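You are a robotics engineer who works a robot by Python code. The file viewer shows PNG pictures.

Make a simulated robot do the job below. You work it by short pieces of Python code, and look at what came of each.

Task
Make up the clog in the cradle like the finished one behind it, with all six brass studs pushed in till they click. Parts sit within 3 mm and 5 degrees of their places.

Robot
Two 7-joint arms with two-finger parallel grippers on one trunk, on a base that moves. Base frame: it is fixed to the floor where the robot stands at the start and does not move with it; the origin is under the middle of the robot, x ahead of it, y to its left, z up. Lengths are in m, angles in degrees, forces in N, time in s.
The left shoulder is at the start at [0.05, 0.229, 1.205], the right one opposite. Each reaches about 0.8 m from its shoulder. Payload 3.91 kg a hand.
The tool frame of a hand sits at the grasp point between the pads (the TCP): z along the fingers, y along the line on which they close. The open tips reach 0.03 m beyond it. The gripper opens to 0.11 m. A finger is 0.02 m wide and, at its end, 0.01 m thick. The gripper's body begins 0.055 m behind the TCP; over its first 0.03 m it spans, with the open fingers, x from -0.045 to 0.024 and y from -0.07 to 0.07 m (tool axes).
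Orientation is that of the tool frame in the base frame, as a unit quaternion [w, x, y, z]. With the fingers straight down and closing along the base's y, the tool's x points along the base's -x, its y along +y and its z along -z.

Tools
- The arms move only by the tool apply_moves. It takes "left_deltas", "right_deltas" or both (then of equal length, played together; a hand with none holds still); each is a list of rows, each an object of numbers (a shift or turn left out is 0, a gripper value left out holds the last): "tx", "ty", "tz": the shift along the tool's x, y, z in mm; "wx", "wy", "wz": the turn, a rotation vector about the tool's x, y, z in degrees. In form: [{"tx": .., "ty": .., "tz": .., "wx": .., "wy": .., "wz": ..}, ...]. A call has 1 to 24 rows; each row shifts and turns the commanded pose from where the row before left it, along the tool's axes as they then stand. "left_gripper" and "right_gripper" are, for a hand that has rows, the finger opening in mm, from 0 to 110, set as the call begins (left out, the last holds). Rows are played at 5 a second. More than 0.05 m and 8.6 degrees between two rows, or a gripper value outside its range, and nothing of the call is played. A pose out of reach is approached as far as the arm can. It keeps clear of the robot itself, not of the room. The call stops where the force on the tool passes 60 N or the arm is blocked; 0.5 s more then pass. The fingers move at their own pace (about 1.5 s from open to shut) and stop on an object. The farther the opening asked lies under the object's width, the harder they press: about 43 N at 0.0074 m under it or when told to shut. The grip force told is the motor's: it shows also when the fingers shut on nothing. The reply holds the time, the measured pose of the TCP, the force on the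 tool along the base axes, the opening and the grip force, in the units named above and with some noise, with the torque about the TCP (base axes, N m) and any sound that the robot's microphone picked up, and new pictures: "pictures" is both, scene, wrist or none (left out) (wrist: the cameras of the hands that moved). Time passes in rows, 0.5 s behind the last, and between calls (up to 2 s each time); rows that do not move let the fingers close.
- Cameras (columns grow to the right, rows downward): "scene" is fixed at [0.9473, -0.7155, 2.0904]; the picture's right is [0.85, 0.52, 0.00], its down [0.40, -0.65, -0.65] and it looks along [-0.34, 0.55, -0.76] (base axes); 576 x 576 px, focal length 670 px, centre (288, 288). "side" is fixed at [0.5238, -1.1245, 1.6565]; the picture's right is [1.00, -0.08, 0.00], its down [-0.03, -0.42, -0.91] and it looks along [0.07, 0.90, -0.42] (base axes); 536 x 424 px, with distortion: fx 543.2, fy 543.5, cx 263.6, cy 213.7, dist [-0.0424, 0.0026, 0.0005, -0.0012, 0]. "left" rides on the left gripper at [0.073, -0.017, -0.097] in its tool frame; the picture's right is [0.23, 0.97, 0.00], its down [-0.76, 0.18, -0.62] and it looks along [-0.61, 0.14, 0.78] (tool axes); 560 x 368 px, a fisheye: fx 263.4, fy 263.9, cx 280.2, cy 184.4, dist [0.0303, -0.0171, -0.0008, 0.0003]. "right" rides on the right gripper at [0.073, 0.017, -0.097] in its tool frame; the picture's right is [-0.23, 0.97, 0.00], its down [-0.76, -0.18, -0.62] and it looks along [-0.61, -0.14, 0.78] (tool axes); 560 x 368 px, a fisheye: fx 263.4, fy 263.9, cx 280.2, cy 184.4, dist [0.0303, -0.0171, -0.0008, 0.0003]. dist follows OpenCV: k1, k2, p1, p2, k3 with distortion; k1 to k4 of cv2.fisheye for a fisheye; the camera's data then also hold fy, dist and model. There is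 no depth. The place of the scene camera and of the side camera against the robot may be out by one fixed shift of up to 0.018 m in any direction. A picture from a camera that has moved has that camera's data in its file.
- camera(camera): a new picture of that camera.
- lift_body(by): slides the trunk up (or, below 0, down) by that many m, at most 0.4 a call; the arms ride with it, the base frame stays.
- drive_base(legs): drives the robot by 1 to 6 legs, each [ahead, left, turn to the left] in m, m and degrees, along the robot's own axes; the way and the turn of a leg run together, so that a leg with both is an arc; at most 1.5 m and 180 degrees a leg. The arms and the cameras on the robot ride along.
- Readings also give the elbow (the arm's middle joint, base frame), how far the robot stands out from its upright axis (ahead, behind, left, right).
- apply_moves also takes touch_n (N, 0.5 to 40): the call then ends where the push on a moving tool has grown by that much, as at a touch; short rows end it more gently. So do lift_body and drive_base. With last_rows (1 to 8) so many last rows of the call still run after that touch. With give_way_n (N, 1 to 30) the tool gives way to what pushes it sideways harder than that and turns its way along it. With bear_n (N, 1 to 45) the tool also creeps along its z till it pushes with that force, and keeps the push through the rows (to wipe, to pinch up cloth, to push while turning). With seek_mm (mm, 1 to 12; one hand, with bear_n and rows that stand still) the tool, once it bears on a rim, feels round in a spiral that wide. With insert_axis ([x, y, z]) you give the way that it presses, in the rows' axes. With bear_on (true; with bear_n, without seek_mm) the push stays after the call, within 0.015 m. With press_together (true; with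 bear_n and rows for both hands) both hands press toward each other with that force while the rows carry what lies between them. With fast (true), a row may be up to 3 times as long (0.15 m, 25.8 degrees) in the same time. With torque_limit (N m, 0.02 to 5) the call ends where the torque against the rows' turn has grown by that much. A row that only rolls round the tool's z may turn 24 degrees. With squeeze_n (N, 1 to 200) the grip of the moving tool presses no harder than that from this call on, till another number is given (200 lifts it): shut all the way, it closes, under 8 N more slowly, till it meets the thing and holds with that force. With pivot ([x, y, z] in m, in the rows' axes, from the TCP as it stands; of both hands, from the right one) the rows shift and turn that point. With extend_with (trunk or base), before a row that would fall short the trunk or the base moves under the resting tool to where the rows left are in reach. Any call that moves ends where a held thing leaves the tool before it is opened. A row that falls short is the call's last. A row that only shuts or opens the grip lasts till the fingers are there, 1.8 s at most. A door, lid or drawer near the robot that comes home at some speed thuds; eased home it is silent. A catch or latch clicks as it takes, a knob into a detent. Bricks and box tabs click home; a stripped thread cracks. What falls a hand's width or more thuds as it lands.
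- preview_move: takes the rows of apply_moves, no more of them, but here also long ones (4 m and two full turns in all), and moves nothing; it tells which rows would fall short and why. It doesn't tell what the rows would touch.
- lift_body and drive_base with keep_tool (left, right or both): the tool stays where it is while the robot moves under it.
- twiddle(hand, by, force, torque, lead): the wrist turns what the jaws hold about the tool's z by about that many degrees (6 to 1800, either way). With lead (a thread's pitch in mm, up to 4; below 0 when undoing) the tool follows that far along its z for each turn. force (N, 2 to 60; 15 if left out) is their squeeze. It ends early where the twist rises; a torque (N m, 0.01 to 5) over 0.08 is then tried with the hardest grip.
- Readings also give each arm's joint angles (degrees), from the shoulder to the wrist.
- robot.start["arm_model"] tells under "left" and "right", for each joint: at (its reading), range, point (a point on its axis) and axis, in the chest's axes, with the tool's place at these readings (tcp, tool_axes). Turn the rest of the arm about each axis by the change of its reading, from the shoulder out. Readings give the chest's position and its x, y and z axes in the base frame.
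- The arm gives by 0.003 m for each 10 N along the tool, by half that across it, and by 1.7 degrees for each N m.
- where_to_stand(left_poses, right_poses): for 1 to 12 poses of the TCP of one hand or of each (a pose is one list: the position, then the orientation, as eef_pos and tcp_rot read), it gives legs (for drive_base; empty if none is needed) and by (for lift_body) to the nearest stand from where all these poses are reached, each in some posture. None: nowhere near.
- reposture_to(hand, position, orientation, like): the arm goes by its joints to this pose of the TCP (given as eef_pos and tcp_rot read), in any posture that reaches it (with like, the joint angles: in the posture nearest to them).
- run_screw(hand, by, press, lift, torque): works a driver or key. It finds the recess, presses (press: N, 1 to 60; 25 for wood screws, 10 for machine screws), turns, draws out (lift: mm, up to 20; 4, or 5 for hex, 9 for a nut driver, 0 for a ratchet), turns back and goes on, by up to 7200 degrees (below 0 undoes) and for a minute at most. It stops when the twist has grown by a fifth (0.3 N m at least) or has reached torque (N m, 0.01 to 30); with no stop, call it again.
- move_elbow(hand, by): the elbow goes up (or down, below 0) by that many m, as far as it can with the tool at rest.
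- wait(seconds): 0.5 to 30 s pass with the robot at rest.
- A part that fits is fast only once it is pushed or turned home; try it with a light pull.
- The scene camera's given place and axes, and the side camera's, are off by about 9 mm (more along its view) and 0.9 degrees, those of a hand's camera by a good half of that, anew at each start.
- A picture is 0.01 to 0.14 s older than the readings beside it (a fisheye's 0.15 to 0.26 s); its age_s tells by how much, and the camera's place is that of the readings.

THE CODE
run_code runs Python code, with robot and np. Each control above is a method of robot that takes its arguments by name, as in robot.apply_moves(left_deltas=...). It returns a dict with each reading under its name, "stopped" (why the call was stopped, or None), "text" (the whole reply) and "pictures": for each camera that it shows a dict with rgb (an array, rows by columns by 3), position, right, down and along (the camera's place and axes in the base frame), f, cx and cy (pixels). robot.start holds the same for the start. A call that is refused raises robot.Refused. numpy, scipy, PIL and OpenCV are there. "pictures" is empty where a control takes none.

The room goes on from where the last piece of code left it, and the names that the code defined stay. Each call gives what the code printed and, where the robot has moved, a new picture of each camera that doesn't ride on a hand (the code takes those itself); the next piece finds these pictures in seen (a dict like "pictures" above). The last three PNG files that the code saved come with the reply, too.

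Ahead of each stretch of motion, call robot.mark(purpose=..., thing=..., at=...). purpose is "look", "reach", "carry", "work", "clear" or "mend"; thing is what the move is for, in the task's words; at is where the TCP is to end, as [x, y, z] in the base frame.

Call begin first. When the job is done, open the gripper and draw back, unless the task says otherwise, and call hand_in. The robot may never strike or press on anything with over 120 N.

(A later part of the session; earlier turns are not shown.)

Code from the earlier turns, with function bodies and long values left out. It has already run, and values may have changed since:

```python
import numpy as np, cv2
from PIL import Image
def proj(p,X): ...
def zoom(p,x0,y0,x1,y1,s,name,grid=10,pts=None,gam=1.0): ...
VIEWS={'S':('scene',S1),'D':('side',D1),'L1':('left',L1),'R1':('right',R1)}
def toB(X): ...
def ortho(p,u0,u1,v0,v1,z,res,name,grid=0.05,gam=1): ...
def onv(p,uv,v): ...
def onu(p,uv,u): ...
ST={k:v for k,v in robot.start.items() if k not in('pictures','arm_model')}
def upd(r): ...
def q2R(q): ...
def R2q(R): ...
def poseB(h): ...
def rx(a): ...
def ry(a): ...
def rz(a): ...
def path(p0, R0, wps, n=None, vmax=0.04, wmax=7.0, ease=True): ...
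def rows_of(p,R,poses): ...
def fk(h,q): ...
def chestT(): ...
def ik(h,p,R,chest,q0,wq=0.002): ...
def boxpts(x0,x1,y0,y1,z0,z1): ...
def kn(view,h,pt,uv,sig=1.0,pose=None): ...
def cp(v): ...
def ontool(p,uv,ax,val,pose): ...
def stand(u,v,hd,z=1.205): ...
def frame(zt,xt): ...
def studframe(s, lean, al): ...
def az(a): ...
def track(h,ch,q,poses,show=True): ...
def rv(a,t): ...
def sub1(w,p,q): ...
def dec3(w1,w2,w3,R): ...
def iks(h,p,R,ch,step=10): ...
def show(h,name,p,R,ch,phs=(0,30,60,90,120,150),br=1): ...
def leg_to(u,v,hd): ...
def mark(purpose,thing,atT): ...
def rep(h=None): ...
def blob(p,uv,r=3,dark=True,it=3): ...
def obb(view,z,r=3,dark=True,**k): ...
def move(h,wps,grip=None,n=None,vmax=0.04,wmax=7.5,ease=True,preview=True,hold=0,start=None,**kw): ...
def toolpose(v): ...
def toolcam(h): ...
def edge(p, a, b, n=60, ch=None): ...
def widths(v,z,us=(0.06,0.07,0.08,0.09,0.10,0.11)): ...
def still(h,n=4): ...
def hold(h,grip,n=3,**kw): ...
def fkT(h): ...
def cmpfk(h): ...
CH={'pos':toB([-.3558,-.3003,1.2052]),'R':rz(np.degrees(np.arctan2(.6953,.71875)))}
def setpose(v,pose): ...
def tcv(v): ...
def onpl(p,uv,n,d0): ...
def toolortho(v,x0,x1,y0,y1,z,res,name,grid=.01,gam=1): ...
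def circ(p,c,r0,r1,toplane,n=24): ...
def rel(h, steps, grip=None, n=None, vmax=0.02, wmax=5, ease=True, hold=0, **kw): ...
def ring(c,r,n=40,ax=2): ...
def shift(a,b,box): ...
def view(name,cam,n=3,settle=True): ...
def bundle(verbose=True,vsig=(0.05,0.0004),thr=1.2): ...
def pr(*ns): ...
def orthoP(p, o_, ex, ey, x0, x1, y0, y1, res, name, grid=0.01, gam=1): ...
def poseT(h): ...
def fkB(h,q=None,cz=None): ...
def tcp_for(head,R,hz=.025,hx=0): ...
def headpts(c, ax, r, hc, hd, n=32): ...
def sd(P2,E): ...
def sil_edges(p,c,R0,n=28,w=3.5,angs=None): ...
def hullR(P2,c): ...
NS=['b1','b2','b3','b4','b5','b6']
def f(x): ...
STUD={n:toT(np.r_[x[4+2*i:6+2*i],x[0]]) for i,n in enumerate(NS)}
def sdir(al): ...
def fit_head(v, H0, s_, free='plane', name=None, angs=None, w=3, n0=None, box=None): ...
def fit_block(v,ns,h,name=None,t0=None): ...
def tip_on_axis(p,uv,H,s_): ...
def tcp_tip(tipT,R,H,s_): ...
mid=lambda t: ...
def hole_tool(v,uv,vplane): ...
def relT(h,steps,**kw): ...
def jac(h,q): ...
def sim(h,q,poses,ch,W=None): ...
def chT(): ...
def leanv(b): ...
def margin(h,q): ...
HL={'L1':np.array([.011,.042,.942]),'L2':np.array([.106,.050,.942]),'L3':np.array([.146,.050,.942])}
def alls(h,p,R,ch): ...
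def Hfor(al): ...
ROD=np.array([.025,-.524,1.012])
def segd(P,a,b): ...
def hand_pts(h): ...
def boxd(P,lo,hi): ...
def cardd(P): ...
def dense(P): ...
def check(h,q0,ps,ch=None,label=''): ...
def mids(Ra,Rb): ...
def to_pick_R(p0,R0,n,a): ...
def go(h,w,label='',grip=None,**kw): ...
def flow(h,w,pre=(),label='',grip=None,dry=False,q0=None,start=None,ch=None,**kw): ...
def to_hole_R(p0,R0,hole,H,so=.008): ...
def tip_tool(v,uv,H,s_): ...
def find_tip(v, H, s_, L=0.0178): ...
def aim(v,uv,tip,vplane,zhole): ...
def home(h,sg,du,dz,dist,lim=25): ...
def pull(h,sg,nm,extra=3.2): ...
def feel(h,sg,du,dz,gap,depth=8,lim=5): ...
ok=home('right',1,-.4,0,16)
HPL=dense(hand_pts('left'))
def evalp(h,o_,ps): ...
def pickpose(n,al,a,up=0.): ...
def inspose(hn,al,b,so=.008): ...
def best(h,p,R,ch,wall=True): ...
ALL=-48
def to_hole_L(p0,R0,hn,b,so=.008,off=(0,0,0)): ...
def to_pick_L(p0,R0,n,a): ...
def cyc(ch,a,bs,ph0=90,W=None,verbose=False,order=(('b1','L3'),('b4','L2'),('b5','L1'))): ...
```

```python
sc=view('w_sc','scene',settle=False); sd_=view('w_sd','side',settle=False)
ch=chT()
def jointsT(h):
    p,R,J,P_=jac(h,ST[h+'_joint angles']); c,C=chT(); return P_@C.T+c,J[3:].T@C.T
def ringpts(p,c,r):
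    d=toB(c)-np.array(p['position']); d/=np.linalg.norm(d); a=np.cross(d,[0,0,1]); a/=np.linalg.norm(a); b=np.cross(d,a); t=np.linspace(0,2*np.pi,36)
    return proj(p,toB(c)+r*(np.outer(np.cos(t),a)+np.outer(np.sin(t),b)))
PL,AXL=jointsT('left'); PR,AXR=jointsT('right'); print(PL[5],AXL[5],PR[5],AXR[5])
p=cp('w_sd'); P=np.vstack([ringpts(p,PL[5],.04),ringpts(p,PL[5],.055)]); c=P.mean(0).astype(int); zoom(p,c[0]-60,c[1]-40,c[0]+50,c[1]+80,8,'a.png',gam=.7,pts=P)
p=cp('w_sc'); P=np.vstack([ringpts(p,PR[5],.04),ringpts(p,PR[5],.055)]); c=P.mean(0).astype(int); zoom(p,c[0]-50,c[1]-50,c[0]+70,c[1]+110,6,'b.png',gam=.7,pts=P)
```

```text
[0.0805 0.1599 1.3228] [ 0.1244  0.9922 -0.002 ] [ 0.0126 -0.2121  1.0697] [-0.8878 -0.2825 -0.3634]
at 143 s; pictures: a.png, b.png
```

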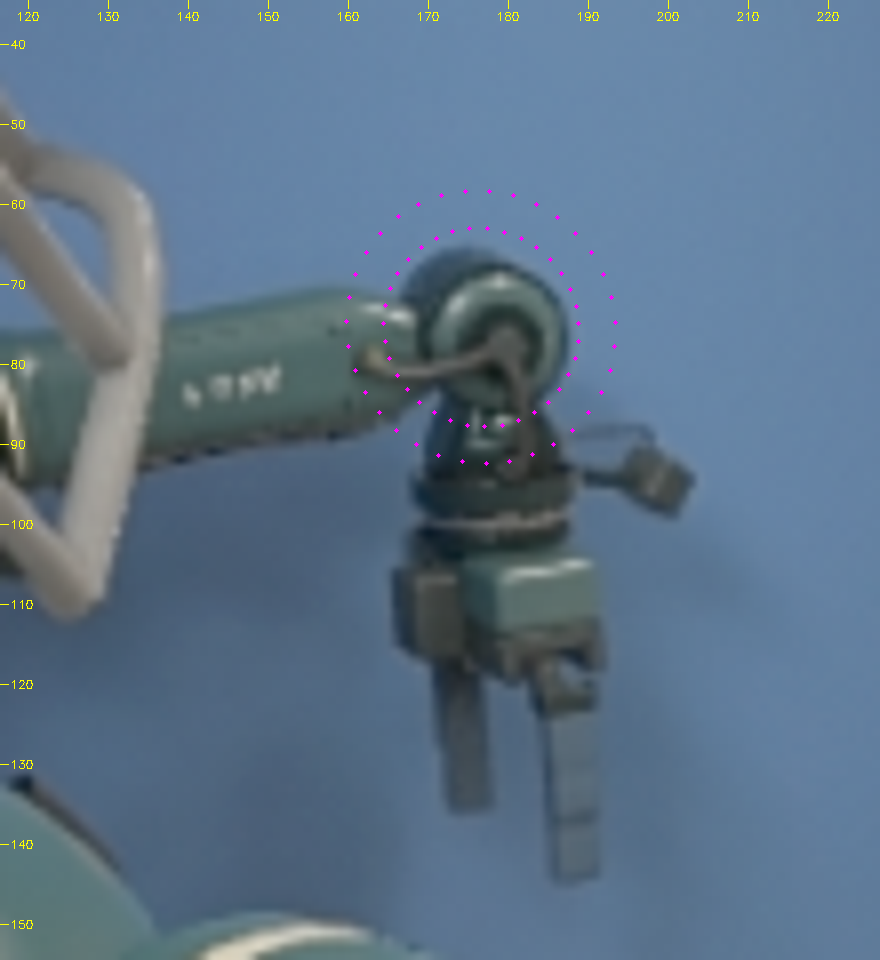

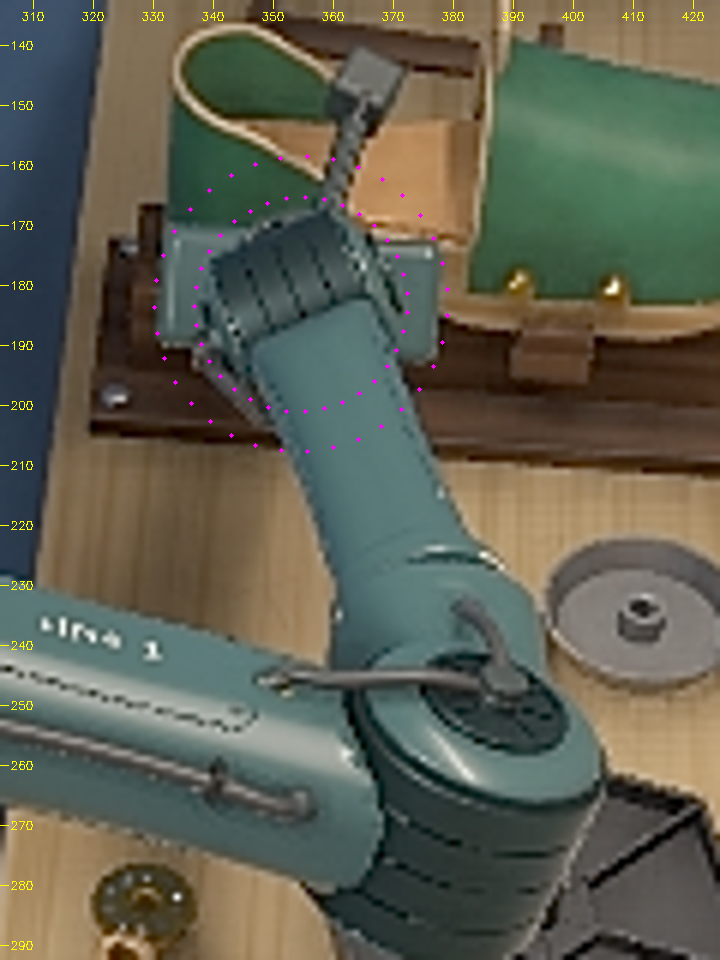

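```python
ALL=-50
def to_hole_L(p0,R0,hn,b,so=.008,off=(0,0,0)):
    pre,Ri=inspose(hn,ALL,b,so); pre=pre+np.array(off); m_=mids(R0,Ri)
    return [(p0+[-.015,.03,.085],m_(.05)),(np.array([.225,-.50,1.09]),m_(.32)),(np.array([.22,-.2,1.115]),m_(.62)),(np.array([pre[0]*.55+.09,.035,1.105]),m_(.9)),(pre+[0,.002,.06],Ri),(pre,Ri)]
def to_pick_L(p0,R0,n,a):
    hov,Rk=pickpose(n,ALL,a,.022); m_=mids(R0,Rk)
    return [(p0+[0,.018,.008],R0),(p0+[0,.026,.075],R0),(np.array([p0[0]*.55+.09,.035,1.105]),m_(.1)),(np.array([.22,-.2,1.115]),m_(.38)),(np.array([.225,-.5,1.09]),m_(.68)),(hov+[-.015,.03,.07],m_(.95)),(hov,Rk)]
for st in((-.33,-.425,-30),(-.33,-.42,-34),(-.33,-.435,-27)):
  for bs in(dict(L1=-10,L2=5,L3=12),dict(L1=0,L2=0,L3=0)):
    print(st,bs); cyc(stand(*st,1.205),-52,bs)
```

```text
(-0.33, -0.425, -30) {'L1': -10, 'L2': 5, 'L3': 12}
  start [  73.    7.  -98.   61. -146.   38.   63.]
  hole L3 [  93  113 -115   53  -38   88   46] [-0.12  0.05  1.19] {'rod': 71, 'card': 37, 'wall': 27, 'bins': 26, 'clog': 46, 'press': 124, 'model': 53, 'limit': 20, 'sing': 1, 'wsing': 42, 'dq': 6, 'err': np.float64(0.0)}
  pick b4 [  72   -1  -97   51 -144   37   59] [ 0.07 -0.42  1.11] {'rod': 43, 'card': 43, 'wall': 30, 'bins': 10, 'clog': 45, 'press': 95, 'model': 53, 'limit': 19, 'sing': 2, 'wsing': 37, 'dq': 7, 'err': np.float64(0.1)}
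  hole L2 [  89  117 -113   57  -41   91   50] [-0.14  0.06  1.2 ] {'rod': 63, 'card': 62, 'wall': 27, 'bins': 30, 'clog': 29, 'press': 95, 'model': 51, 'limit': 17, 'sing': 0, 'wsing': 41, 'dq': 6, 'err': np.float64(0.0)}
  pick b5 [  71   -7  -92   35 -134   31   43] [ 0.05 -0.44  1.1 ] {'rod': 41, 'card': 17, 'wall': 30, 'bins': 16, 'clog': 30, 'press': 115, 'model': 51, 'limit': 16, 'sing': 1, 'wsing': 31, 'dq': 8, 'err': np.float64(0.0)}
  hole L1 [  85  127 -111   69  -49   97   59] [-0.19  0.06  1.21] {'rod': 65, 'card': 33, 'wall': 35, 'bins': 49, 'clog': 24, 'press': 114, 'model': 43, 'limit': 9, 'sing': 1, 'wsing': 36, 'dq': 7, 'err': np.float64(0.0)}
(-0.33, -0.425, -30) {'L1': 0, 'L2': 0, 'L3': 0}
  start [  73.    7.  -98.   61. -146.   38.   63.]
  hole L3 [  89  105 -119   43  -36   96   50] [-0.08  0.04  1.2 ] {'rod': 72, 'card': 37, 'wall': 27, 'bins': 26, 'clog': 47, 'press': 124, 'model': 47, 'limit': 11, 'sing': 0, 'wsing': 42, 'dq': 7, 'err': np.float64(0.0)}
  pick b4 [  72   -1  -97   51 -143   37   59] [ 0.07 -0.42  1.11] {'rod': 43, 'card': 43, 'wall': 30, 'bins': 10, 'clog': 46, 'press': 95, 'model': 47, 'limit': 10, 'sing': 0, 'wsing': 37, 'dq': 8, 'err': np.float64(0.0)}
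  hole L2 [  89  114 -114   54  -42   94   53] [-0.12  0.06  1.2 ] {'rod': 64, 'card': 62, 'wall': 27, 'bins': 30, 'clog': 30, 'press': 95, 'model': 48, 'limit': 13, 'sing': 2, 'wsing': 41, 'dq': 6, 'err': np.float64(0.0)}
  pick b5 [  71   -7  -93   35 -134   30   43] [ 0.05 -0.44  1.1 ] {'rod': 42, 'card': 17, 'wall': 30, 'bins': 16, 'clog': 31, 'press': 115, 'model': 48, 'limit': 12, 'sing': 0, 'wsing': 30, 'dq': 7, 'err': np.float64(0.0)}
  hole L1 [  88  133 -110   73  -49   93   54] [-0.22  0.06  1.2 ] {'rod': 66, 'card': 33, 'wall': 35, 'bins': 49, 'clog': 20, 'press': 114, 'model': 49, 'limit': 12, 'sing': 1, 'wsing': 36, 'dq': 7, 'err': np.float64(0.0)}
(-0.33, -0.42, -34) {'L1': -10, 'L2': 5, 'L3': 12}
  start [  73.   12.  -97.   65. -148.   40.   66.]
  hole L3 [  97  120 -114   53  -44   90   47] [-0.12  0.05  1.18] {'rod': 77, 'card': 37, 'wall': 27, 'bins': 26, 'clog': 46, 'press': 124, 'model': 53, 'limit': 19, 'sing': 0, 'wsing': 44, 'dq': 6, 'err': np.float64(0.0)}
  pick b4 [  72    5  -95   56 -147   39   62] [ 0.09 -0.42  1.11] {'rod': 50, 'card': 43, 'wall': 30, 'bins': 10, 'clog': 45, 'press': 95, 'model': 53, 'limit': 17, 'sing': 1, 'wsing': 39, 'dq': 6, 'err': np.float64(0.1)}
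  hole L2 [  92  123 -112   57  -45   93   50] [-0.14  0.05  1.19] {'rod': 68, 'card': 62, 'wall': 27, 'bins': 30, 'clog': 29, 'press': 95, 'model': 51, 'limit': 16, 'sing': 1, 'wsing': 44, 'dq': 5, 'err': np.float64(0.0)}
  pick b5 [  71    0  -91   43 -140   34   49] [ 0.07 -0.44  1.1 ] {'rod': 51, 'card': 17, 'wall': 30, 'bins': 16, 'clog': 30, 'press': 115, 'model': 51, 'limit': 15, 'sing': 2, 'wsing': 34, 'dq': 7, 'err': np.float64(0.0)}
  hole L1 [  87  132 -112   69  -50   98   58] [-0.19  0.05  1.21] {'rod': 72, 'card': 33, 'wall': 35, 'bins': 49, 'clog': 24, 'press': 114, 'model': 43, 'limit': 9, 'sing': 1, 'wsing': 39, 'dq': 6, 'err': np.float64(0.0)}
(-0.33, -0.42, -34) {'L1': 0, 'L2': 0, 'L3': 0}
  start [  73.   12.  -97.   65. -148.   40.   66.]
  hole L3 [  96  112 -118   44  -43   98   52] [-0.08  0.04  1.19] {'rod': 77, 'card': 37, 'wall': 27, 'bins': 26, 'clog': 47, 'press': 124, 'model': 47, 'limit': 10, 'sing': 2, 'wsing': 44, 'dq': 7, 'err': np.float64(0.0)}
  pick b4 [  72    5  -96   56 -146   39   63] [ 0.09 -0.42  1.11] {'rod': 51, 'card': 43, 'wall': 30, 'bins': 10, 'clog': 46, 'press': 95, 'model': 47, 'limit': 10, 'sing': 2, 'wsing': 39, 'dq': 8, 'err': np.float64(0.0)}
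  hole L2 [  92  120 -113   54  -46   96   53] [-0.12  0.05  1.19] {'rod': 69, 'card': 62, 'wall': 27, 'bins': 30, 'clog': 30, 'press': 95, 'model': 48, 'limit': 12, 'sing': 0, 'wsing': 44, 'dq': 6, 'err': np.float64(0.0)}
  pick b5 [  71    0  -92   43 -139   34   50] [ 0.07 -0.44  1.1 ] {'rod': 52, 'card': 17, 'wall': 30, 'bins': 16, 'clog': 31, 'press': 115, 'model': 48, 'limit': 12, 'sing': 1, 'wsing': 34, 'dq': 7, 'err': np.float64(0.0)}
  hole L1 [  89  138 -110   73  -50   94   53] [-0.22  0.05  1.2 ] {'rod': 73, 'card': 33, 'wall': 35, 'bins': 49, 'clog': 20, 'press': 114, 'model': 49, 'limit': 7, 'sing': 3, 'wsing': 39, 'dq': 6, 'err': np.float64(0.0)}
(-0.33, -0.435, -27) {'L1': -10, 'L2': 5, 'L3': 12}
  start [  73.    4.  -99.   59. -144.   37.   61.]
  hole L3 [  90  107 -117   49  -33   88   44] [-0.11  0.05  1.2 ] {'rod': 69, 'card': 37, 'wall': 27, 'bins': 26, 'clog': 46, 'press': 124, 'model': 53, 'limit': 20, 'sing': 0, 'wsing': 41, 'dq': 7, 'err': np.float64(0.0)}
  pick b4 [  72   -4  -98   49 -142   36   57] [ 0.06 -0.42  1.11] {'rod': 39, 'card': 43, 'wall': 30, 'bins': 10, 'clog': 45, 'press': 95, 'model': 53, 'limit': 19, 'sing': 1, 'wsing': 36, 'dq': 8, 'err': np.float64(0.0)}
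  hole L2 [  87  112 -113   55  -38   91   48] [-0.13  0.05  1.2 ] {'rod': 60, 'card': 62, 'wall': 27, 'bins': 30, 'clog': 29, 'press': 95, 'model': 51, 'limit': 16, 'sing': 0, 'wsing': 40, 'dq': 6, 'err': np.float64(0.0)}
  pick b5 [  71  -10  -93   32 -131   29   39] [ 0.04 -0.45  1.1 ] {'rod': 37, 'card': 17, 'wall': 30, 'bins': 16, 'clog': 30, 'press': 115, 'model': 51, 'limit': 13, 'sing': 2, 'wsing': 29, 'dq': 8, 'err': np.float64(0.0)}
  hole L1 [  85  122 -111   67  -48   97   59] [-0.19  0.06  1.21] {'rod': 62, 'card': 33, 'wall': 35, 'bins': 49, 'clog': 24, 'press': 114, 'model': 43, 'limit': 8, 'sing': 1, 'wsing': 35, 'dq': 7, 'err': np.float64(0.0)}
(-0.33, -0.435, -27) {'L1': 0, 'L2': 0, 'L3': 0}
  start [  73.    4.  -99.   59. -144.   37.   61.]
  hole L3 [  81   98 -118   39  -29   96   48] [-0.07  0.03  1.2 ] {'rod': 69, 'card': 37, 'wall': 27, 'bins': 26, 'clog': 47, 'press': 124, 'model': 47, 'limit': 10, 'sing': 0, 'wsing': 41, 'dq': 8, 'err': np.float64(0.0)}
  pick b4 [  72   -4  -98   49 -141   35   58] [ 0.06 -0.42  1.11] {'rod': 40, 'card': 43, 'wall': 30, 'bins': 10, 'clog': 46, 'press': 95, 'model': 47, 'limit': 9, 'sing': 0, 'wsing': 35, 'dq': 9, 'err': np.float64(0.0)}
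  hole L2 [  86  109 -114   51  -39   94   51] [-0.12  0.05  1.2 ] {'rod': 62, 'card': 62, 'wall': 27, 'bins': 30, 'clog': 30, 'press': 95, 'model': 48, 'limit': 12, 'sing': 1, 'wsing': 40, 'dq': 7, 'err': np.float64(0.0)}
  pick b5 [  71  -10  -94   32 -130   29   40] [ 0.04 -0.45  1.11] {'rod': 38, 'card': 17, 'wall': 30, 'bins': 16, 'clog': 31, 'press': 115, 'model': 48, 'limit': 11, 'sing': 0, 'wsing': 29, 'dq': 8, 'err': np.float64(0.0)}
  hole L1 [  88  128 -110   72  -48   93   54] [-0.22  0.05  1.2 ] {'rod': 63, 'card': 33, 'wall': 35, 'bins': 49, 'clog': 20, 'press': 114, 'model': 49, 'limit': 14, 'sing': 1, 'wsing': 34, 'dq': 7, 'err': np.float64(0.0)}
at 143 s; pictures: none, as the robot has not moved
```

```python
S2=(-.33,-.425,-31.); AZL=-46
c1,C1=chT(); ch2=stand(S2[0]-.002,S2[1]+.002,S2[2],c1[2])
def carry(p,R,cha,chb): 
    M=chb[1]@cha[1].T; return chb[0]+M@(p-cha[0]),M@R
hov,Rk=pickpose('b1',ALL,AZL,.022); print(hov)
pl_pre,Rl_pre=carry(np.array([.15,-.66,1.13]),Rk,ch2,(c1,C1)); print('left pre-drive',pl_pre,Rl_pre[:,2])
pr0,Rr0=poseT('right'); pl0,Rl0=poseT('left')
Rr_end=C1@studframe((0,0,-1),(.3,.95,0),-20) if False else rz(10)@Rr0
Rr_end=frame([.15,.3,-.94],[-.1,.95,.3])
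pr_end=c1+C1@np.array([.33,-.22,0]); pr_end[2]=1.11
mr=mids(Rr0,Rr_end)
wR=[(pr0+[0,-.02,.004],Rr0),(pr0+[0,-.08,.05],mr(.2)),(pr_end,Rr_end)]
wL=[(pl_pre,Rl_pre)]
qR=flow('right',wR,label='R retreat',dry=True); qL=flow('left',wL,label='L pre',dry=True)
print(pr_end)
# sweep during the drive
for t in np.linspace(0,1,7):
    hd=19.8+t*(S2[2]-19.8); cc=(c1+t*(ch2[0]-c1),rz(hd))
    for h,q,(p,R) in(('right',qR,(pr_end,Rr_end)),('left',qL,(pl_pre,Rl_pre))):
        pp=carry(p,R,(c1,C1),cc); check(h,q,[pp,pp],ch=cc,label='%.2f %s'%(t,h))
st=carry(pl_pre,Rl_pre,(c1,C1),ch2)
q=flow('left',[(hov+[-.015,.03,.07],Rk),(hov,Rk)],label='to hover',dry=True,q0=qL,start=st,ch=ch2)
```

```text
[ 0.2155 -0.7855  0.9195]
left pre-drive [ 0.1335 -0.0787  1.13  ] [ 0.7636  0.0608 -0.6428]
R retreat step 45 mm 4.7 deg 10 rows; end q [113  75 -94 139 -79  80 -10] elbow [-0.05 -0.75  1.24] err 0.0 maxdq 8 {'rod-arm': 51, 'rod-hand': 141, 'card': 208, 'wall': 344, 'bins': 57, 'clog': 8, 'press': 427, 'model': 229, 'limit': 5}
L pre step 38 mm 7.8 deg 8 rows; end q [ 113   30 -106  111 -124   61   80] elbow [-0.19  0.15  1.3 ] err 0.0 maxdq 13 {'rod-arm': 432, 'rod-hand': 410, 'card': 283, 'wall': 38, 'bins': 215, 'clog': 53, 'press': 744, 'model': 135, 'limit': 24}
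[ 0.0288 -0.3972  1.11  ]
0.00 right 2 rows; end q [113  75 -94 139 -79  80 -10] elbow [-0.05 -0.75  1.24] err 0.0 maxdq 0 {'rod-arm': 122, 'rod-hand': 142, 'card': 260, 'wall': 629, 'bins': 187, 'clog': 341, 'press': 429, 'model': 334, 'limit': 5}
0.00 left 2 rows; end q [ 113   30 -106  111 -124   61   80] elbow [-0.19  0.15  1.3 ] err 0.0 maxdq 0 {'rod-arm': 434, 'rod-hand': 411, 'card': 285, 'wall': 77, 'bins': 215, 'clog': 82, 'press': 746, 'model': 136, 'limit': 33}
0.17 right 2 rows; end q [113  75 -94 139 -79  80 -10] elbow [-0.11 -0.81  1.24] err 0.0 maxdq 0 {'rod-arm': 72, 'rod-hand': 84, 'card': 272, 'wall': 704, 'bins': 187, 'clog': 413, 'press': 359, 'model': 396, 'limit': 5}
0.17 left 2 rows; end q [ 113   30 -106  111 -124   61   80] elbow [-0.12  0.1   1.3 ] err 0.0 maxdq 0 {'rod-arm': 357, 'rod-hand': 337, 'card': 201, 'wall': 127, 'bins': 215, 'clog': 130, 'press': 662, 'model': 105, 'limit': 33}
0.33 right 2 rows; end q [113  75 -94 139 -79  80 -10] elbow [-0.18 -0.86  1.24] err 0.0 maxdq 0 {'rod-arm': 65, 'rod-hand': 75, 'card': 292, 'wall': 774, 'bins': 187, 'clog': 482, 'press': 290, 'model': 460, 'limit': 5}
0.33 left 2 rows; end q [ 113   30 -106  111 -124   61   80] elbow [-0.06  0.04  1.3 ] err 0.0 maxdq 0 {'rod-arm': 283, 'rod-hand': 266, 'card': 153, 'wall': 186, 'bins': 215, 'clog': 203, 'press': 575, 'model': 133, 'limit': 33}
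0.50 right 2 rows; end q [113  75 -94 139 -79  80 -10] elbow [-0.26 -0.9   1.24] err 0.0 maxdq 0 {'rod-arm': 106, 'rod-hand': 115, 'card': 317, 'wall': 841, 'bins': 187, 'clog': 548, 'press': 230, 'model': 530, 'limit': 5}
0.50 left 2 rows; end q [ 113   30 -106  111 -124   61   80] elbow [-0.   -0.03  1.3 ] err 0.0 maxdq 0 {'rod-arm': 217, 'rod-hand': 204, 'card': 132, 'wall': 253, 'bins': 216, 'clog': 283, 'press': 488, 'model': 202, 'limit': 33}
0.67 right 2 rows; end q [113  75 -94 139 -79  80 -10] elbow [-0.33 -0.92  1.24] err 0.0 maxdq 0 {'rod-arm': 166, 'rod-hand': 178, 'card': 348, 'wall': 905, 'bins': 188, 'clog': 609, 'press': 182, 'model': 602, 'limit': 5}
0.67 left 2 rows; end q [ 113   30 -106  111 -124   61   80] elbow [ 0.05 -0.1   1.3 ] err 0.0 maxdq 0 {'rod-arm': 170, 'rod-hand': 164, 'card': 133, 'wall': 328, 'bins': 215, 'clog': 366, 'press': 401, 'model': 282, 'limit': 33}
0.83 right 2 rows; end q [113  75 -94 139 -79  80 -10] elbow [-0.41 -0.94  1.24] err 0.0 maxdq 0 {'rod-arm': 230, 'rod-hand': 241, 'card': 385, 'wall': 963, 'bins': 195, 'clog': 667, 'press': 145, 'model': 669, 'limit': 5}
0.83 left 2 rows; end q [ 113   30 -106  111 -124   61   80] elbow [ 0.09 -0.18  1.3 ] err 0.0 maxdq 0 {'rod-arm': 153, 'rod-hand': 145, 'card': 144, 'wall': 409, 'bins': 215, 'clog': 449, 'press': 304, 'model': 363, 'limit': 33}
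1.00 right 2 rows; end q [113  75 -94 139 -79  80 -10] elbow [-0.48 -0.94  1.24] err 0.0 maxdq 0 {'rod-arm': 293, 'rod-hand': 304, 'card': 431, 'wall': 1015, 'bins': 208, 'clog': 715, 'press': 140, 'model': 733, 'limit': 5}
1.00 left 2 rows; end q [ 113   30 -106  111 -124   61   80] elbow [ 0.12 -0.27  1.3 ] err 0.0 maxdq 0 {'rod-arm': 169, 'rod-hand': 163, 'card': 166, 'wall': 494, 'bins': 215, 'clog': 534, 'press': 207, 'model': 448, 'limit': 33}
to hover step 40 mm 0.0 deg 8 rows; end q [  84    4 -114   64 -140   40   81] elbow [ 0.1  -0.41  1.16] err 0.0 maxdq 8 {'rod-arm': 77, 'rod-hand': 156, 'card': 35, 'wall': 504, 'bins': 20, 'clog': 540, 'press': 120, 'model': 455, 'limit': 24}
at 143 s; pictures: none, as the robot has not moved
```

```python
Rr_end=frame([.08,.2,-.97],[-.1,.95,.3]); pr_end=c1+C1@np.array([.37,-.21,0]); pr_end[2]=1.115; mr=mids(Rr0,Rr_end)
wR=[(pr0+[0,-.02,.004],Rr0),(pr0+[0,-.08,.05],mr(.2)),(pr_end,Rr_end)]
qR=flow('right',wR,label='R retreat',dry=True)
for t in(0.17,.33,1):
    cc=(c1+t*(ch2[0]-c1),rz(19.8+t*(S2[2]-19.8))); pp=carry(pr_end,Rr_end,(c1,C1),cc); check('right',qR,[pp,pp],ch=cc,label='%.2f'%t)
mark('clear','brass stud 3',pr_end)
hold('right',26,1)
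pr0,Rr0=poseT('right'); pl0,Rl0=poseT('left'); N=12
psR=[(pr0+[0,-.007,.001],Rr0),(pr0+[0,-.022,.005],Rr0)]; psR+=path(*psR[-1],[(pr0+[0,-.08,.05],mr(.2)),(pr_end,Rr_end)],n=N-2,vmax=.045,wmax=7.7)
psL=path(pl0,Rl0,wL,n=N)
rowsR=rows_of(pr0,Rr0,psR); rowsL=rows_of(pl0,Rl0,psL)
print(max(np.linalg.norm([r_[k] for k in('tx','ty','tz')]) for r_ in rowsR+rowsL),max(np.linalg.norm([r_[k] for k in('wx','wy','wz')]) for r_ in rowsR+rowsL))
t=robot.preview_move(left_deltas=rowsL,right_deltas=rowsR)['text']; print(t[:300])
assert 'every row is in reach' in t
r=upd(robot.apply_moves(left_deltas=rowsL,right_deltas=rowsR,left_gripper=26,squeeze_n=200)); print(r['stopped']); rep()
```

```text
R retreat step 44 mm 5.4 deg 10 rows; end q [113  64 -96 127 -76  84 -12] elbow [-0.01 -0.71  1.26] err 0.0 maxdq 9 {'rod-arm': 51, 'rod-hand': 160, 'card': 208, 'wall': 343, 'bins': 57, 'clog': 7, 'press': 459, 'model': 229, 'limit': 15}
0.17 2 rows; end q [113  64 -96 127 -76  84 -12] elbow [-0.07 -0.77  1.26] err 0.0 maxdq 0 {'rod-arm': 87, 'rod-hand': 96, 'card': 243, 'wall': 675, 'bins': 194, 'clog': 401, 'press': 382, 'model': 343, 'limit': 17}
0.33 2 rows; end q [113  64 -96 127 -76  84 -12] elbow [-0.13 -0.83  1.26] err 0.0 maxdq 0 {'rod-arm': 64, 'rod-hand': 71, 'card': 260, 'wall': 750, 'bins': 194, 'clog': 472, 'press': 310, 'model': 409, 'limit': 17}
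1.00 2 rows; end q [113  64 -96 127 -76  84 -12] elbow [-0.42 -0.95  1.26] err 0.0 maxdq 0 {'rod-arm': 284, 'rod-hand': 294, 'card': 402, 'wall': 1025, 'bins': 202, 'clog': 720, 'press': 105, 'model': 710, 'limit': 17}
>> right joints allow a turn about the tool's z of: [200.0, -260.0]
t 143.5 stopped None base [-0.3529 -0.2996] 19.8 chest z 1.2032
right [ 0.0124 -0.0619  0.9527] z [-0.002  0.788 -0.616] x [-0.001  0.616  0.788] F [ 0.7 -1.  -0.1] M [-0.01 -0.02 -0.02] open 0.026 0.0 
   q [74.1, 23.1, -97.1, 105.6, -129.2, 32.1, 27.2] elbow [ 0.067 -0.503  1.122]
41.09057822664461 5.024082005700146
every row is in reach
None
t 146.5 stopped None base [-0.3528 -0.2995] 19.8 chest z 1.2013
left [ 0.1327 -0.0794  1.1282] z [ 0.763  0.057 -0.644] x [0.642 0.046 0.765] F [ 0.2  0.4 -0.5] M [ 0.01 -0.04 -0.01] open 0.0261 0.0 
   q [111.7, 30.1, -105.4, 111.4, -123.8, 62.0, 79.5] elbow [-0.186  0.149  1.297]
right [ 0.0607 -0.3775  1.1147] z [ 0.083  0.202 -0.976] x [-0.089  0.977  0.195] F [-0.1 -0.  -0.7] M [0.02 0.01 0.02] open 0.026 0.0 
   q [113.2, 64.6, -94.9, 127.5, -75.6, 84.5, -11.6] elbow [-0.009 -0.711  1.257]
at 147 s; pictures: scene, side
```

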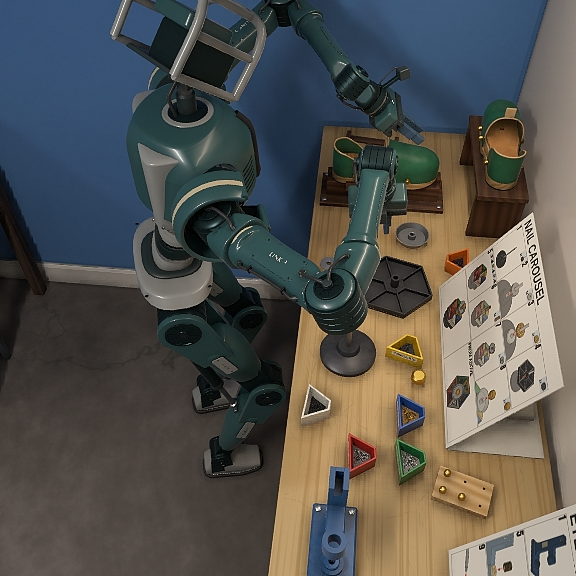

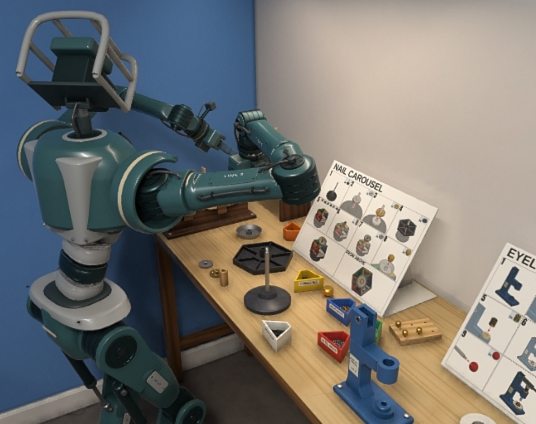

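```python
a=view('aft3R','right'); b=view('aft3L','left',settle=False)
Image.fromarray(np.vstack([a['rgb'],b['rgb']])).resize((1120,1472),Image.BICUBIC).save('a.png')
leg=leg_to(*S2); print(leg)
mark('reach','brass stud 4',hov)
r=upd(robot.drive_base(legs=[leg])); print(r['stopped']); print([l for l in r['text'].split('\n') if not l.startswith(('left_','right_'))])
```

```text
[0.0361, -0.1268, -50.8]
None
['clock: 149.9', 'trunk travel left (down, up): [-0.422, 0.081]', 'robot x, y, heading: [0.2658, 0.0087, -6.2]', 'stands out: [0.568, 0.295, 0.431, 0.561]', 'chest position: [0.2694, 0.0097, 1.2021]', 'chest axes: [[0.994, -0.1098, -0.0001], [0.1098, 0.994, -0.0002], [0.0002, 0.0002, 1.0]]']
at 150 s; pictures: scene, side, a.png
```

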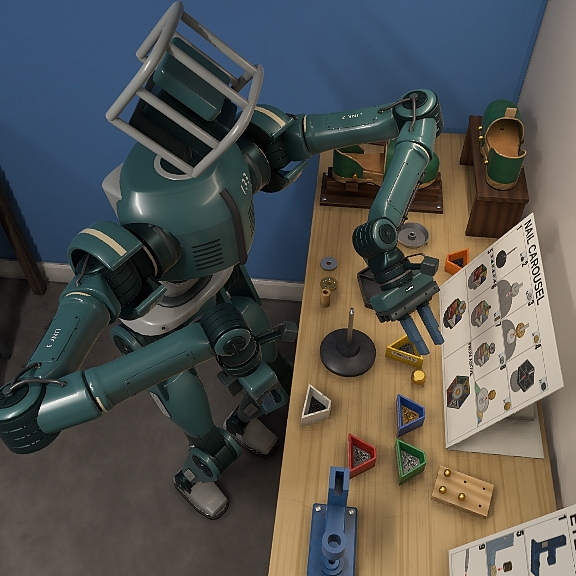

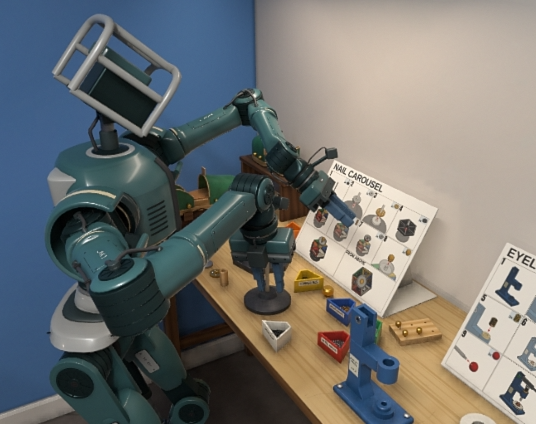

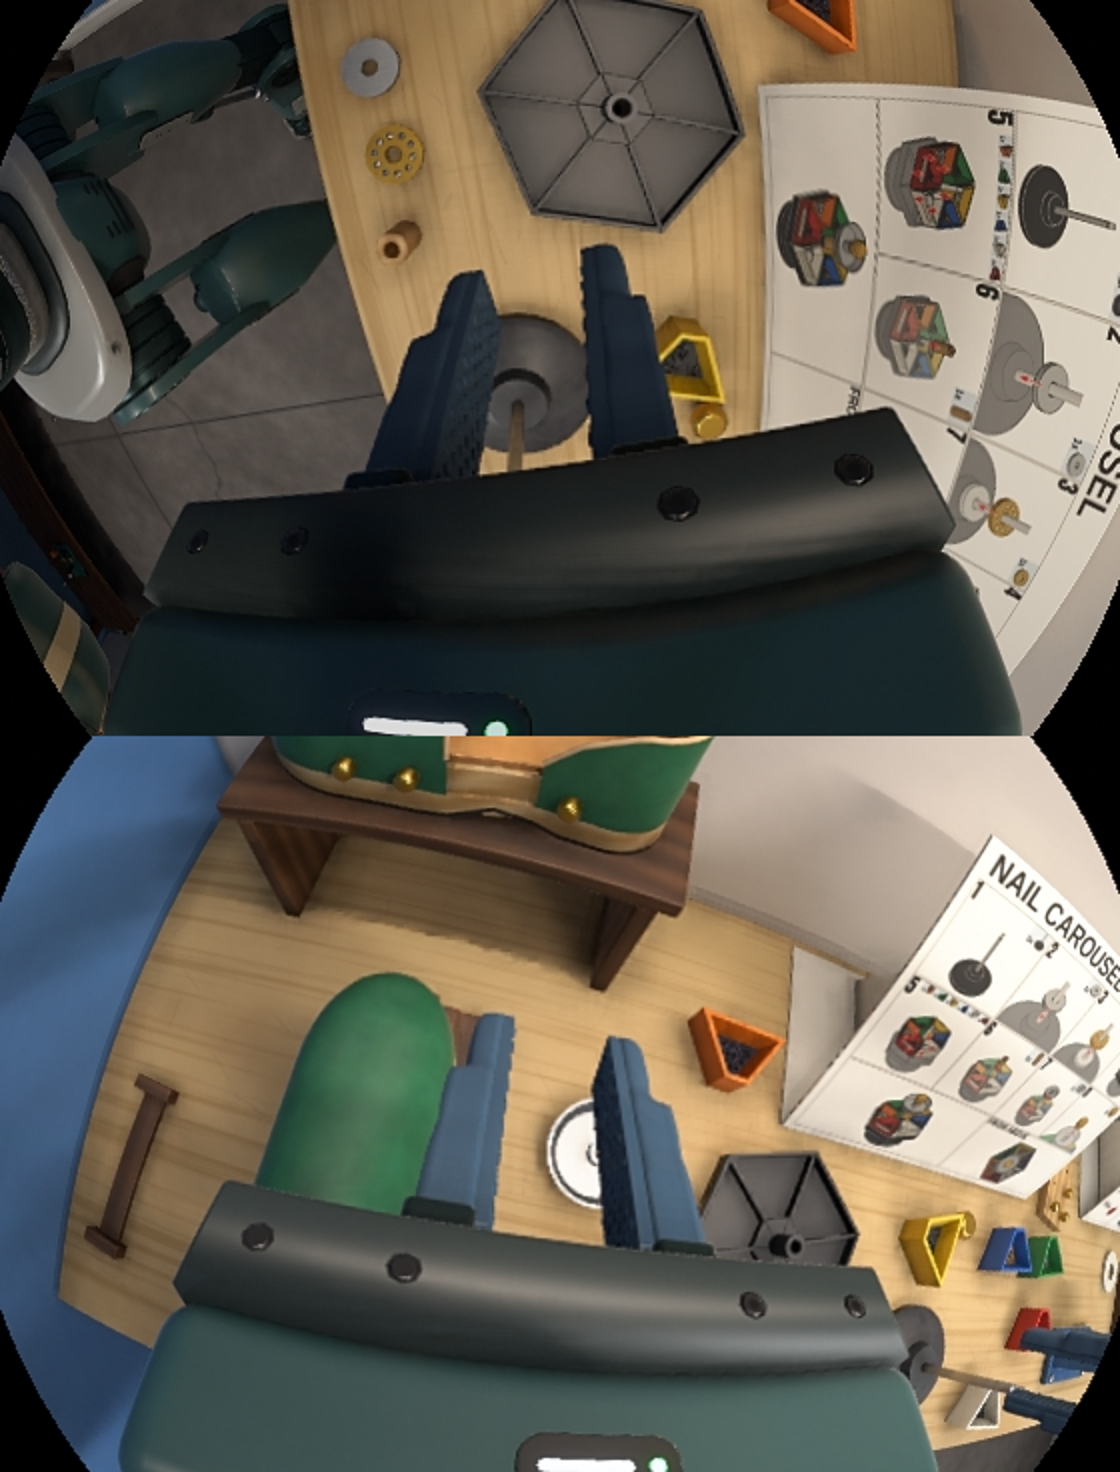

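```python
CH1=dict(CH); cs=[];As=[];bs_=[];offs=[]
for i in range(4):
    r=upd(robot.wait(seconds=.5)); cs.append(r['chest position']); As.append(r['chest axes']); bs_.append(r['robot x, y, heading'])
    for h in('left','right'):
        a_,B_,_=fk(h,ST[h+'_joint angles']); offs.append(np.array(ST[h+'_eef_pos'])-np.array(r['chest axes']).T@a_)
print(np.array(cs),np.array(bs_)); print(np.round(offs,4))
A=np.mean(As,0); hd=np.degrees(np.arctan2(A[0,1],A[0,0])); CH['pos']=np.mean(cs,0); CH['R']=rz(hd); print(hd,CH); rep()
v=view('L4far','left',settle=False)
p=cp('L4far'); P=proj(p,np.array([toB(STUD[n]+[0,0,.005]) for n in NS])); print(P)
zoom(p,140,0,420,260,4,'a.png',pts=P,gam=.8)
```

```text
[[0.2694 0.0094 1.2021]
 [0.2693 0.0094 1.2021]
 [0.2693 0.0094 1.2021]
 [0.2693 0.0094 1.2021]] [[ 0.2658  0.0086 -6.2   ]
 [ 0.2658  0.0086 -6.2   ]
 [ 0.2658  0.0086 -6.2   ]
 [ 0.2658  0.0086 -6.2   ]]
[[0.2692 0.0096 1.2019]
 [0.2703 0.0103 1.2008]
 [0.2692 0.0097 1.2019]
 [0.2703 0.0104 1.2008]
 [0.2692 0.0097 1.202 ]
 [0.2704 0.0102 1.2013]
 [0.2692 0.0097 1.2019]
 [0.2703 0.0103 1.2007]]
-6.325480686948076 {'pos': array([0.2693, 0.0094, 1.2021]), 'R': array([[ 0.9939,  0.1102,  0.    ],
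       [-0.1102,  0.9939, -0.    ],
       [-0.    ,  0.    ,  1.    ]])}
t 151.9 stopped None base [-0.338  -0.4253] -30.7 chest z 1.2021
left [ 0.1478 -0.6613  1.129 ] z [ 0.53  -0.551 -0.645] x [ 0.446 -0.466  0.765] F [-0.1  0.  -0.6] M [ 0.01 -0.02  0.03] open 0.0261 0.1 
   q [111.7, 30.1, -105.4, 111.3, -123.7, 62.0, 79.4] elbow [ 0.12  -0.269  1.301]
right [-0.1282 -0.7966  1.1156] z [ 0.207  0.064 -0.976] x [0.697 0.69  0.194] F [-0.1  0.3  0.6] M [-0.03  0.    0.  ] open 0.026 0.0 
   q [113.2, 64.6, -94.9, 127.4, -75.6, 84.6, -11.6] elbow [-0.429 -0.953  1.257]
[[287.5853 126.9983]
 [279.3431 107.7578]
 [271.4652  89.6365]
 [307.46   121.0818]
 [299.0335 102.4046]
 [290.8947  84.7915]]
at 152 s; pictures: scene, side, a.png
```

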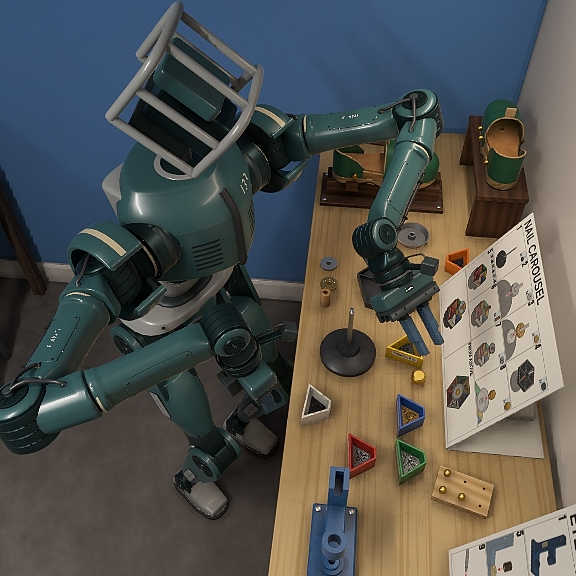

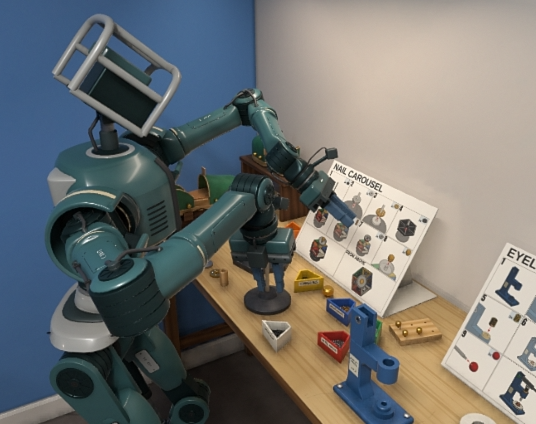

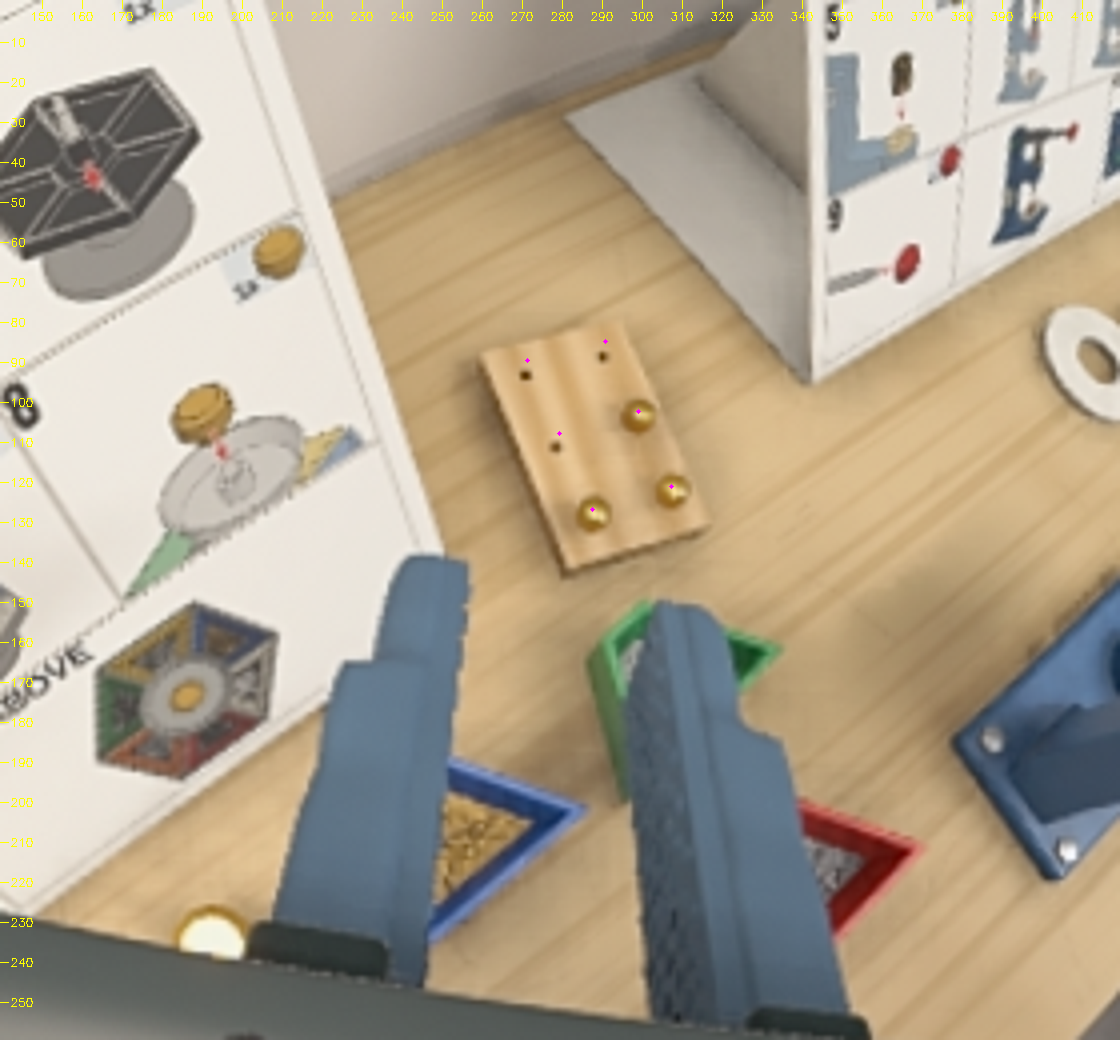

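```python
HTL=Hfor(ALL); sL=sdir(ALL); print(HTL,sL)
hov,Rk=pickpose('b1',ALL,AZL,.022)
flow('left',[(hov+[-.018,.03,.07],Rk),(hov,Rk)],label='to hover')
view('L4h','left'); Hs,s_=fit_block('L4h',['b1','b4','b5'],'left','a.png'); print((Hs['b1']-HTL)*1e3,s_,poseT('left')[1]@(Hs['b1']-HTL)*1e3)
Image.fromarray(VIEWS['L4h'][1]['rgb']).resize((1120,736),Image.BICUBIC).save('b.png')
```

```text
[-0.0102  0.      0.03  ] [-0.766   0.      0.6428]
to hover step 40 mm 0.0 deg 8 rows; end q [  84    5 -113   64 -140   40   80] elbow [ 0.09 -0.41  1.16] err 0.0 maxdq 8 {'rod-arm': 76, 'rod-hand': 154, 'card': 35, 'wall': 505, 'bins': 20, 'clog': 541, 'press': 120, 'model': 457, 'limit': 24}
>> left joints allow a turn about the tool's z of: [280.0, -120.0]
t 153.9 stopped None base [-0.338  -0.4253] -30.7 chest z 1.2035
left [ 0.2138 -0.7866  0.9183] z [ 0.529 -0.552 -0.645] x [ 0.445 -0.467  0.764] F [ 0.4  0.  -1. ] M [-0.01 -0.03  0.02] open 0.0261 0.2 
   q [83.5, 4.7, -112.9, 63.6, -140.6, 40.1, 79.5] elbow [ 0.092 -0.405  1.16 ]
L4h block in table frame [ 253.9593 -824.7516  869.9473] edge bias -0.19 res 0.18
[-16.8345   0.461   12.8708] [-0.7647  0.0009  0.6444] [ -1.0142   0.4212 -21.1677]
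at 154 s; pictures: scene, side, a.png, b.png
```

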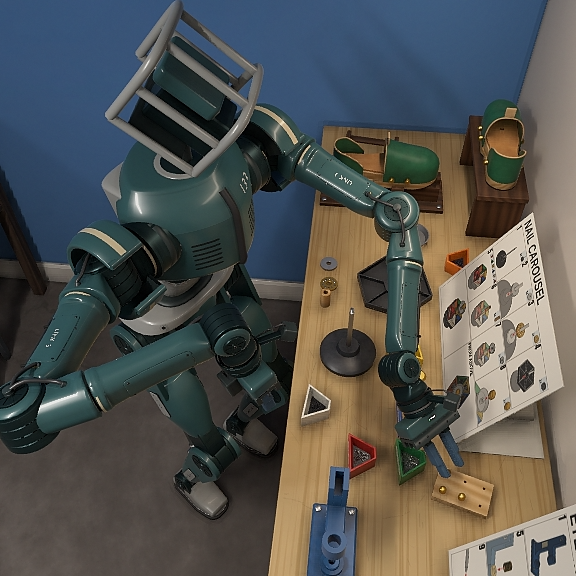

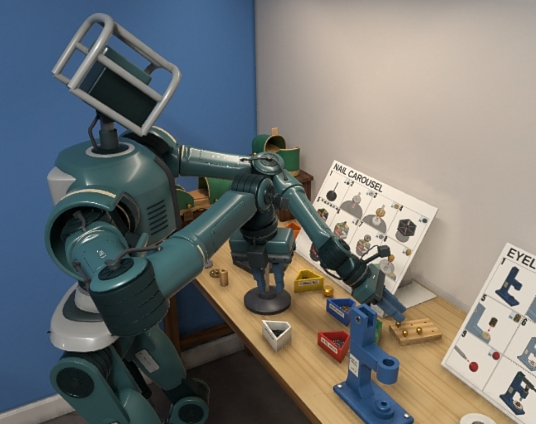

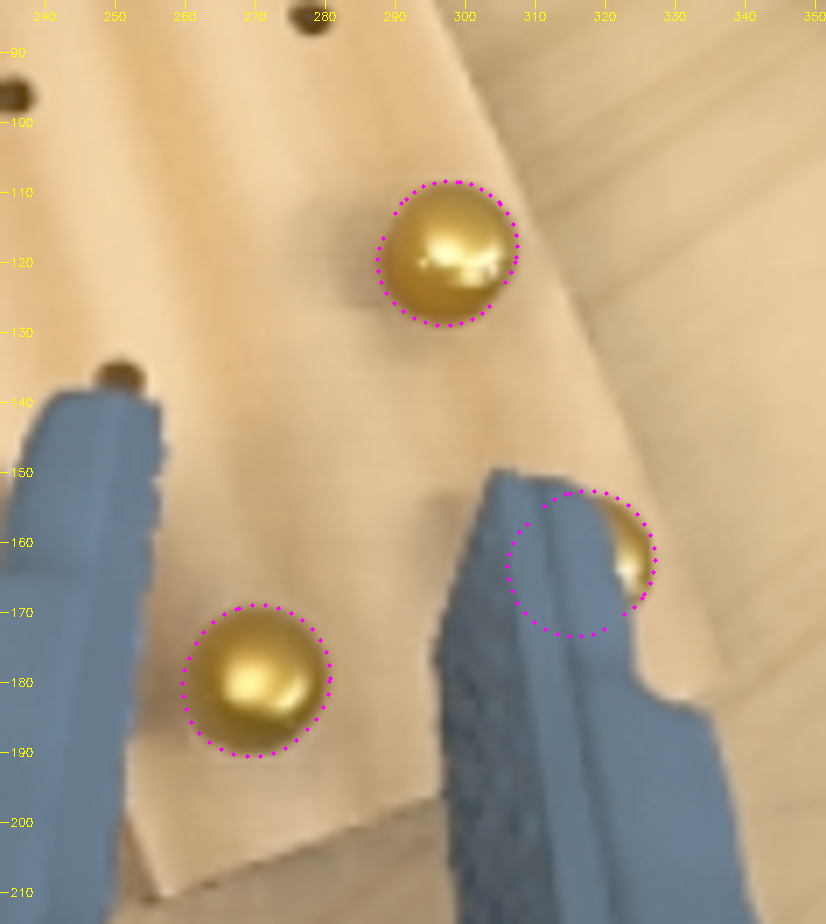

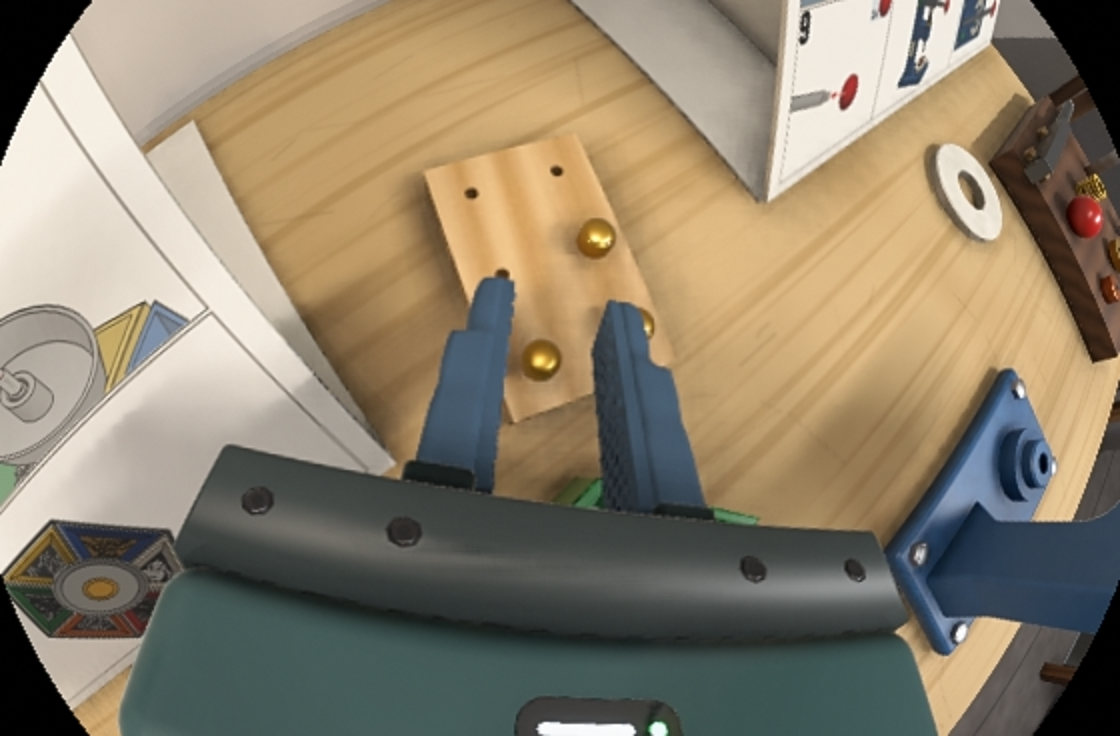

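```python
p=tcv('L4h'); g=.013
P=proj(p,np.array([[x,sy*g,z] for sy in(-1,1) for x,z in[(-.01,.03),(0,.03),(.01,.03),(.01,.02),(.01,.01),(.01,0),(-.01,.02),(-.01,.01),(-.01,0)]]+[[.01,sy*(g+.01),.03] for sy in(-1,1)]))
zoom(p,225,125,345,225,9,'a.png',pts=P,gam=.7); print(p['position'])
```

```text
[ 0.083  -0.0181 -0.1013]
at 154 s; pictures: a.png
```

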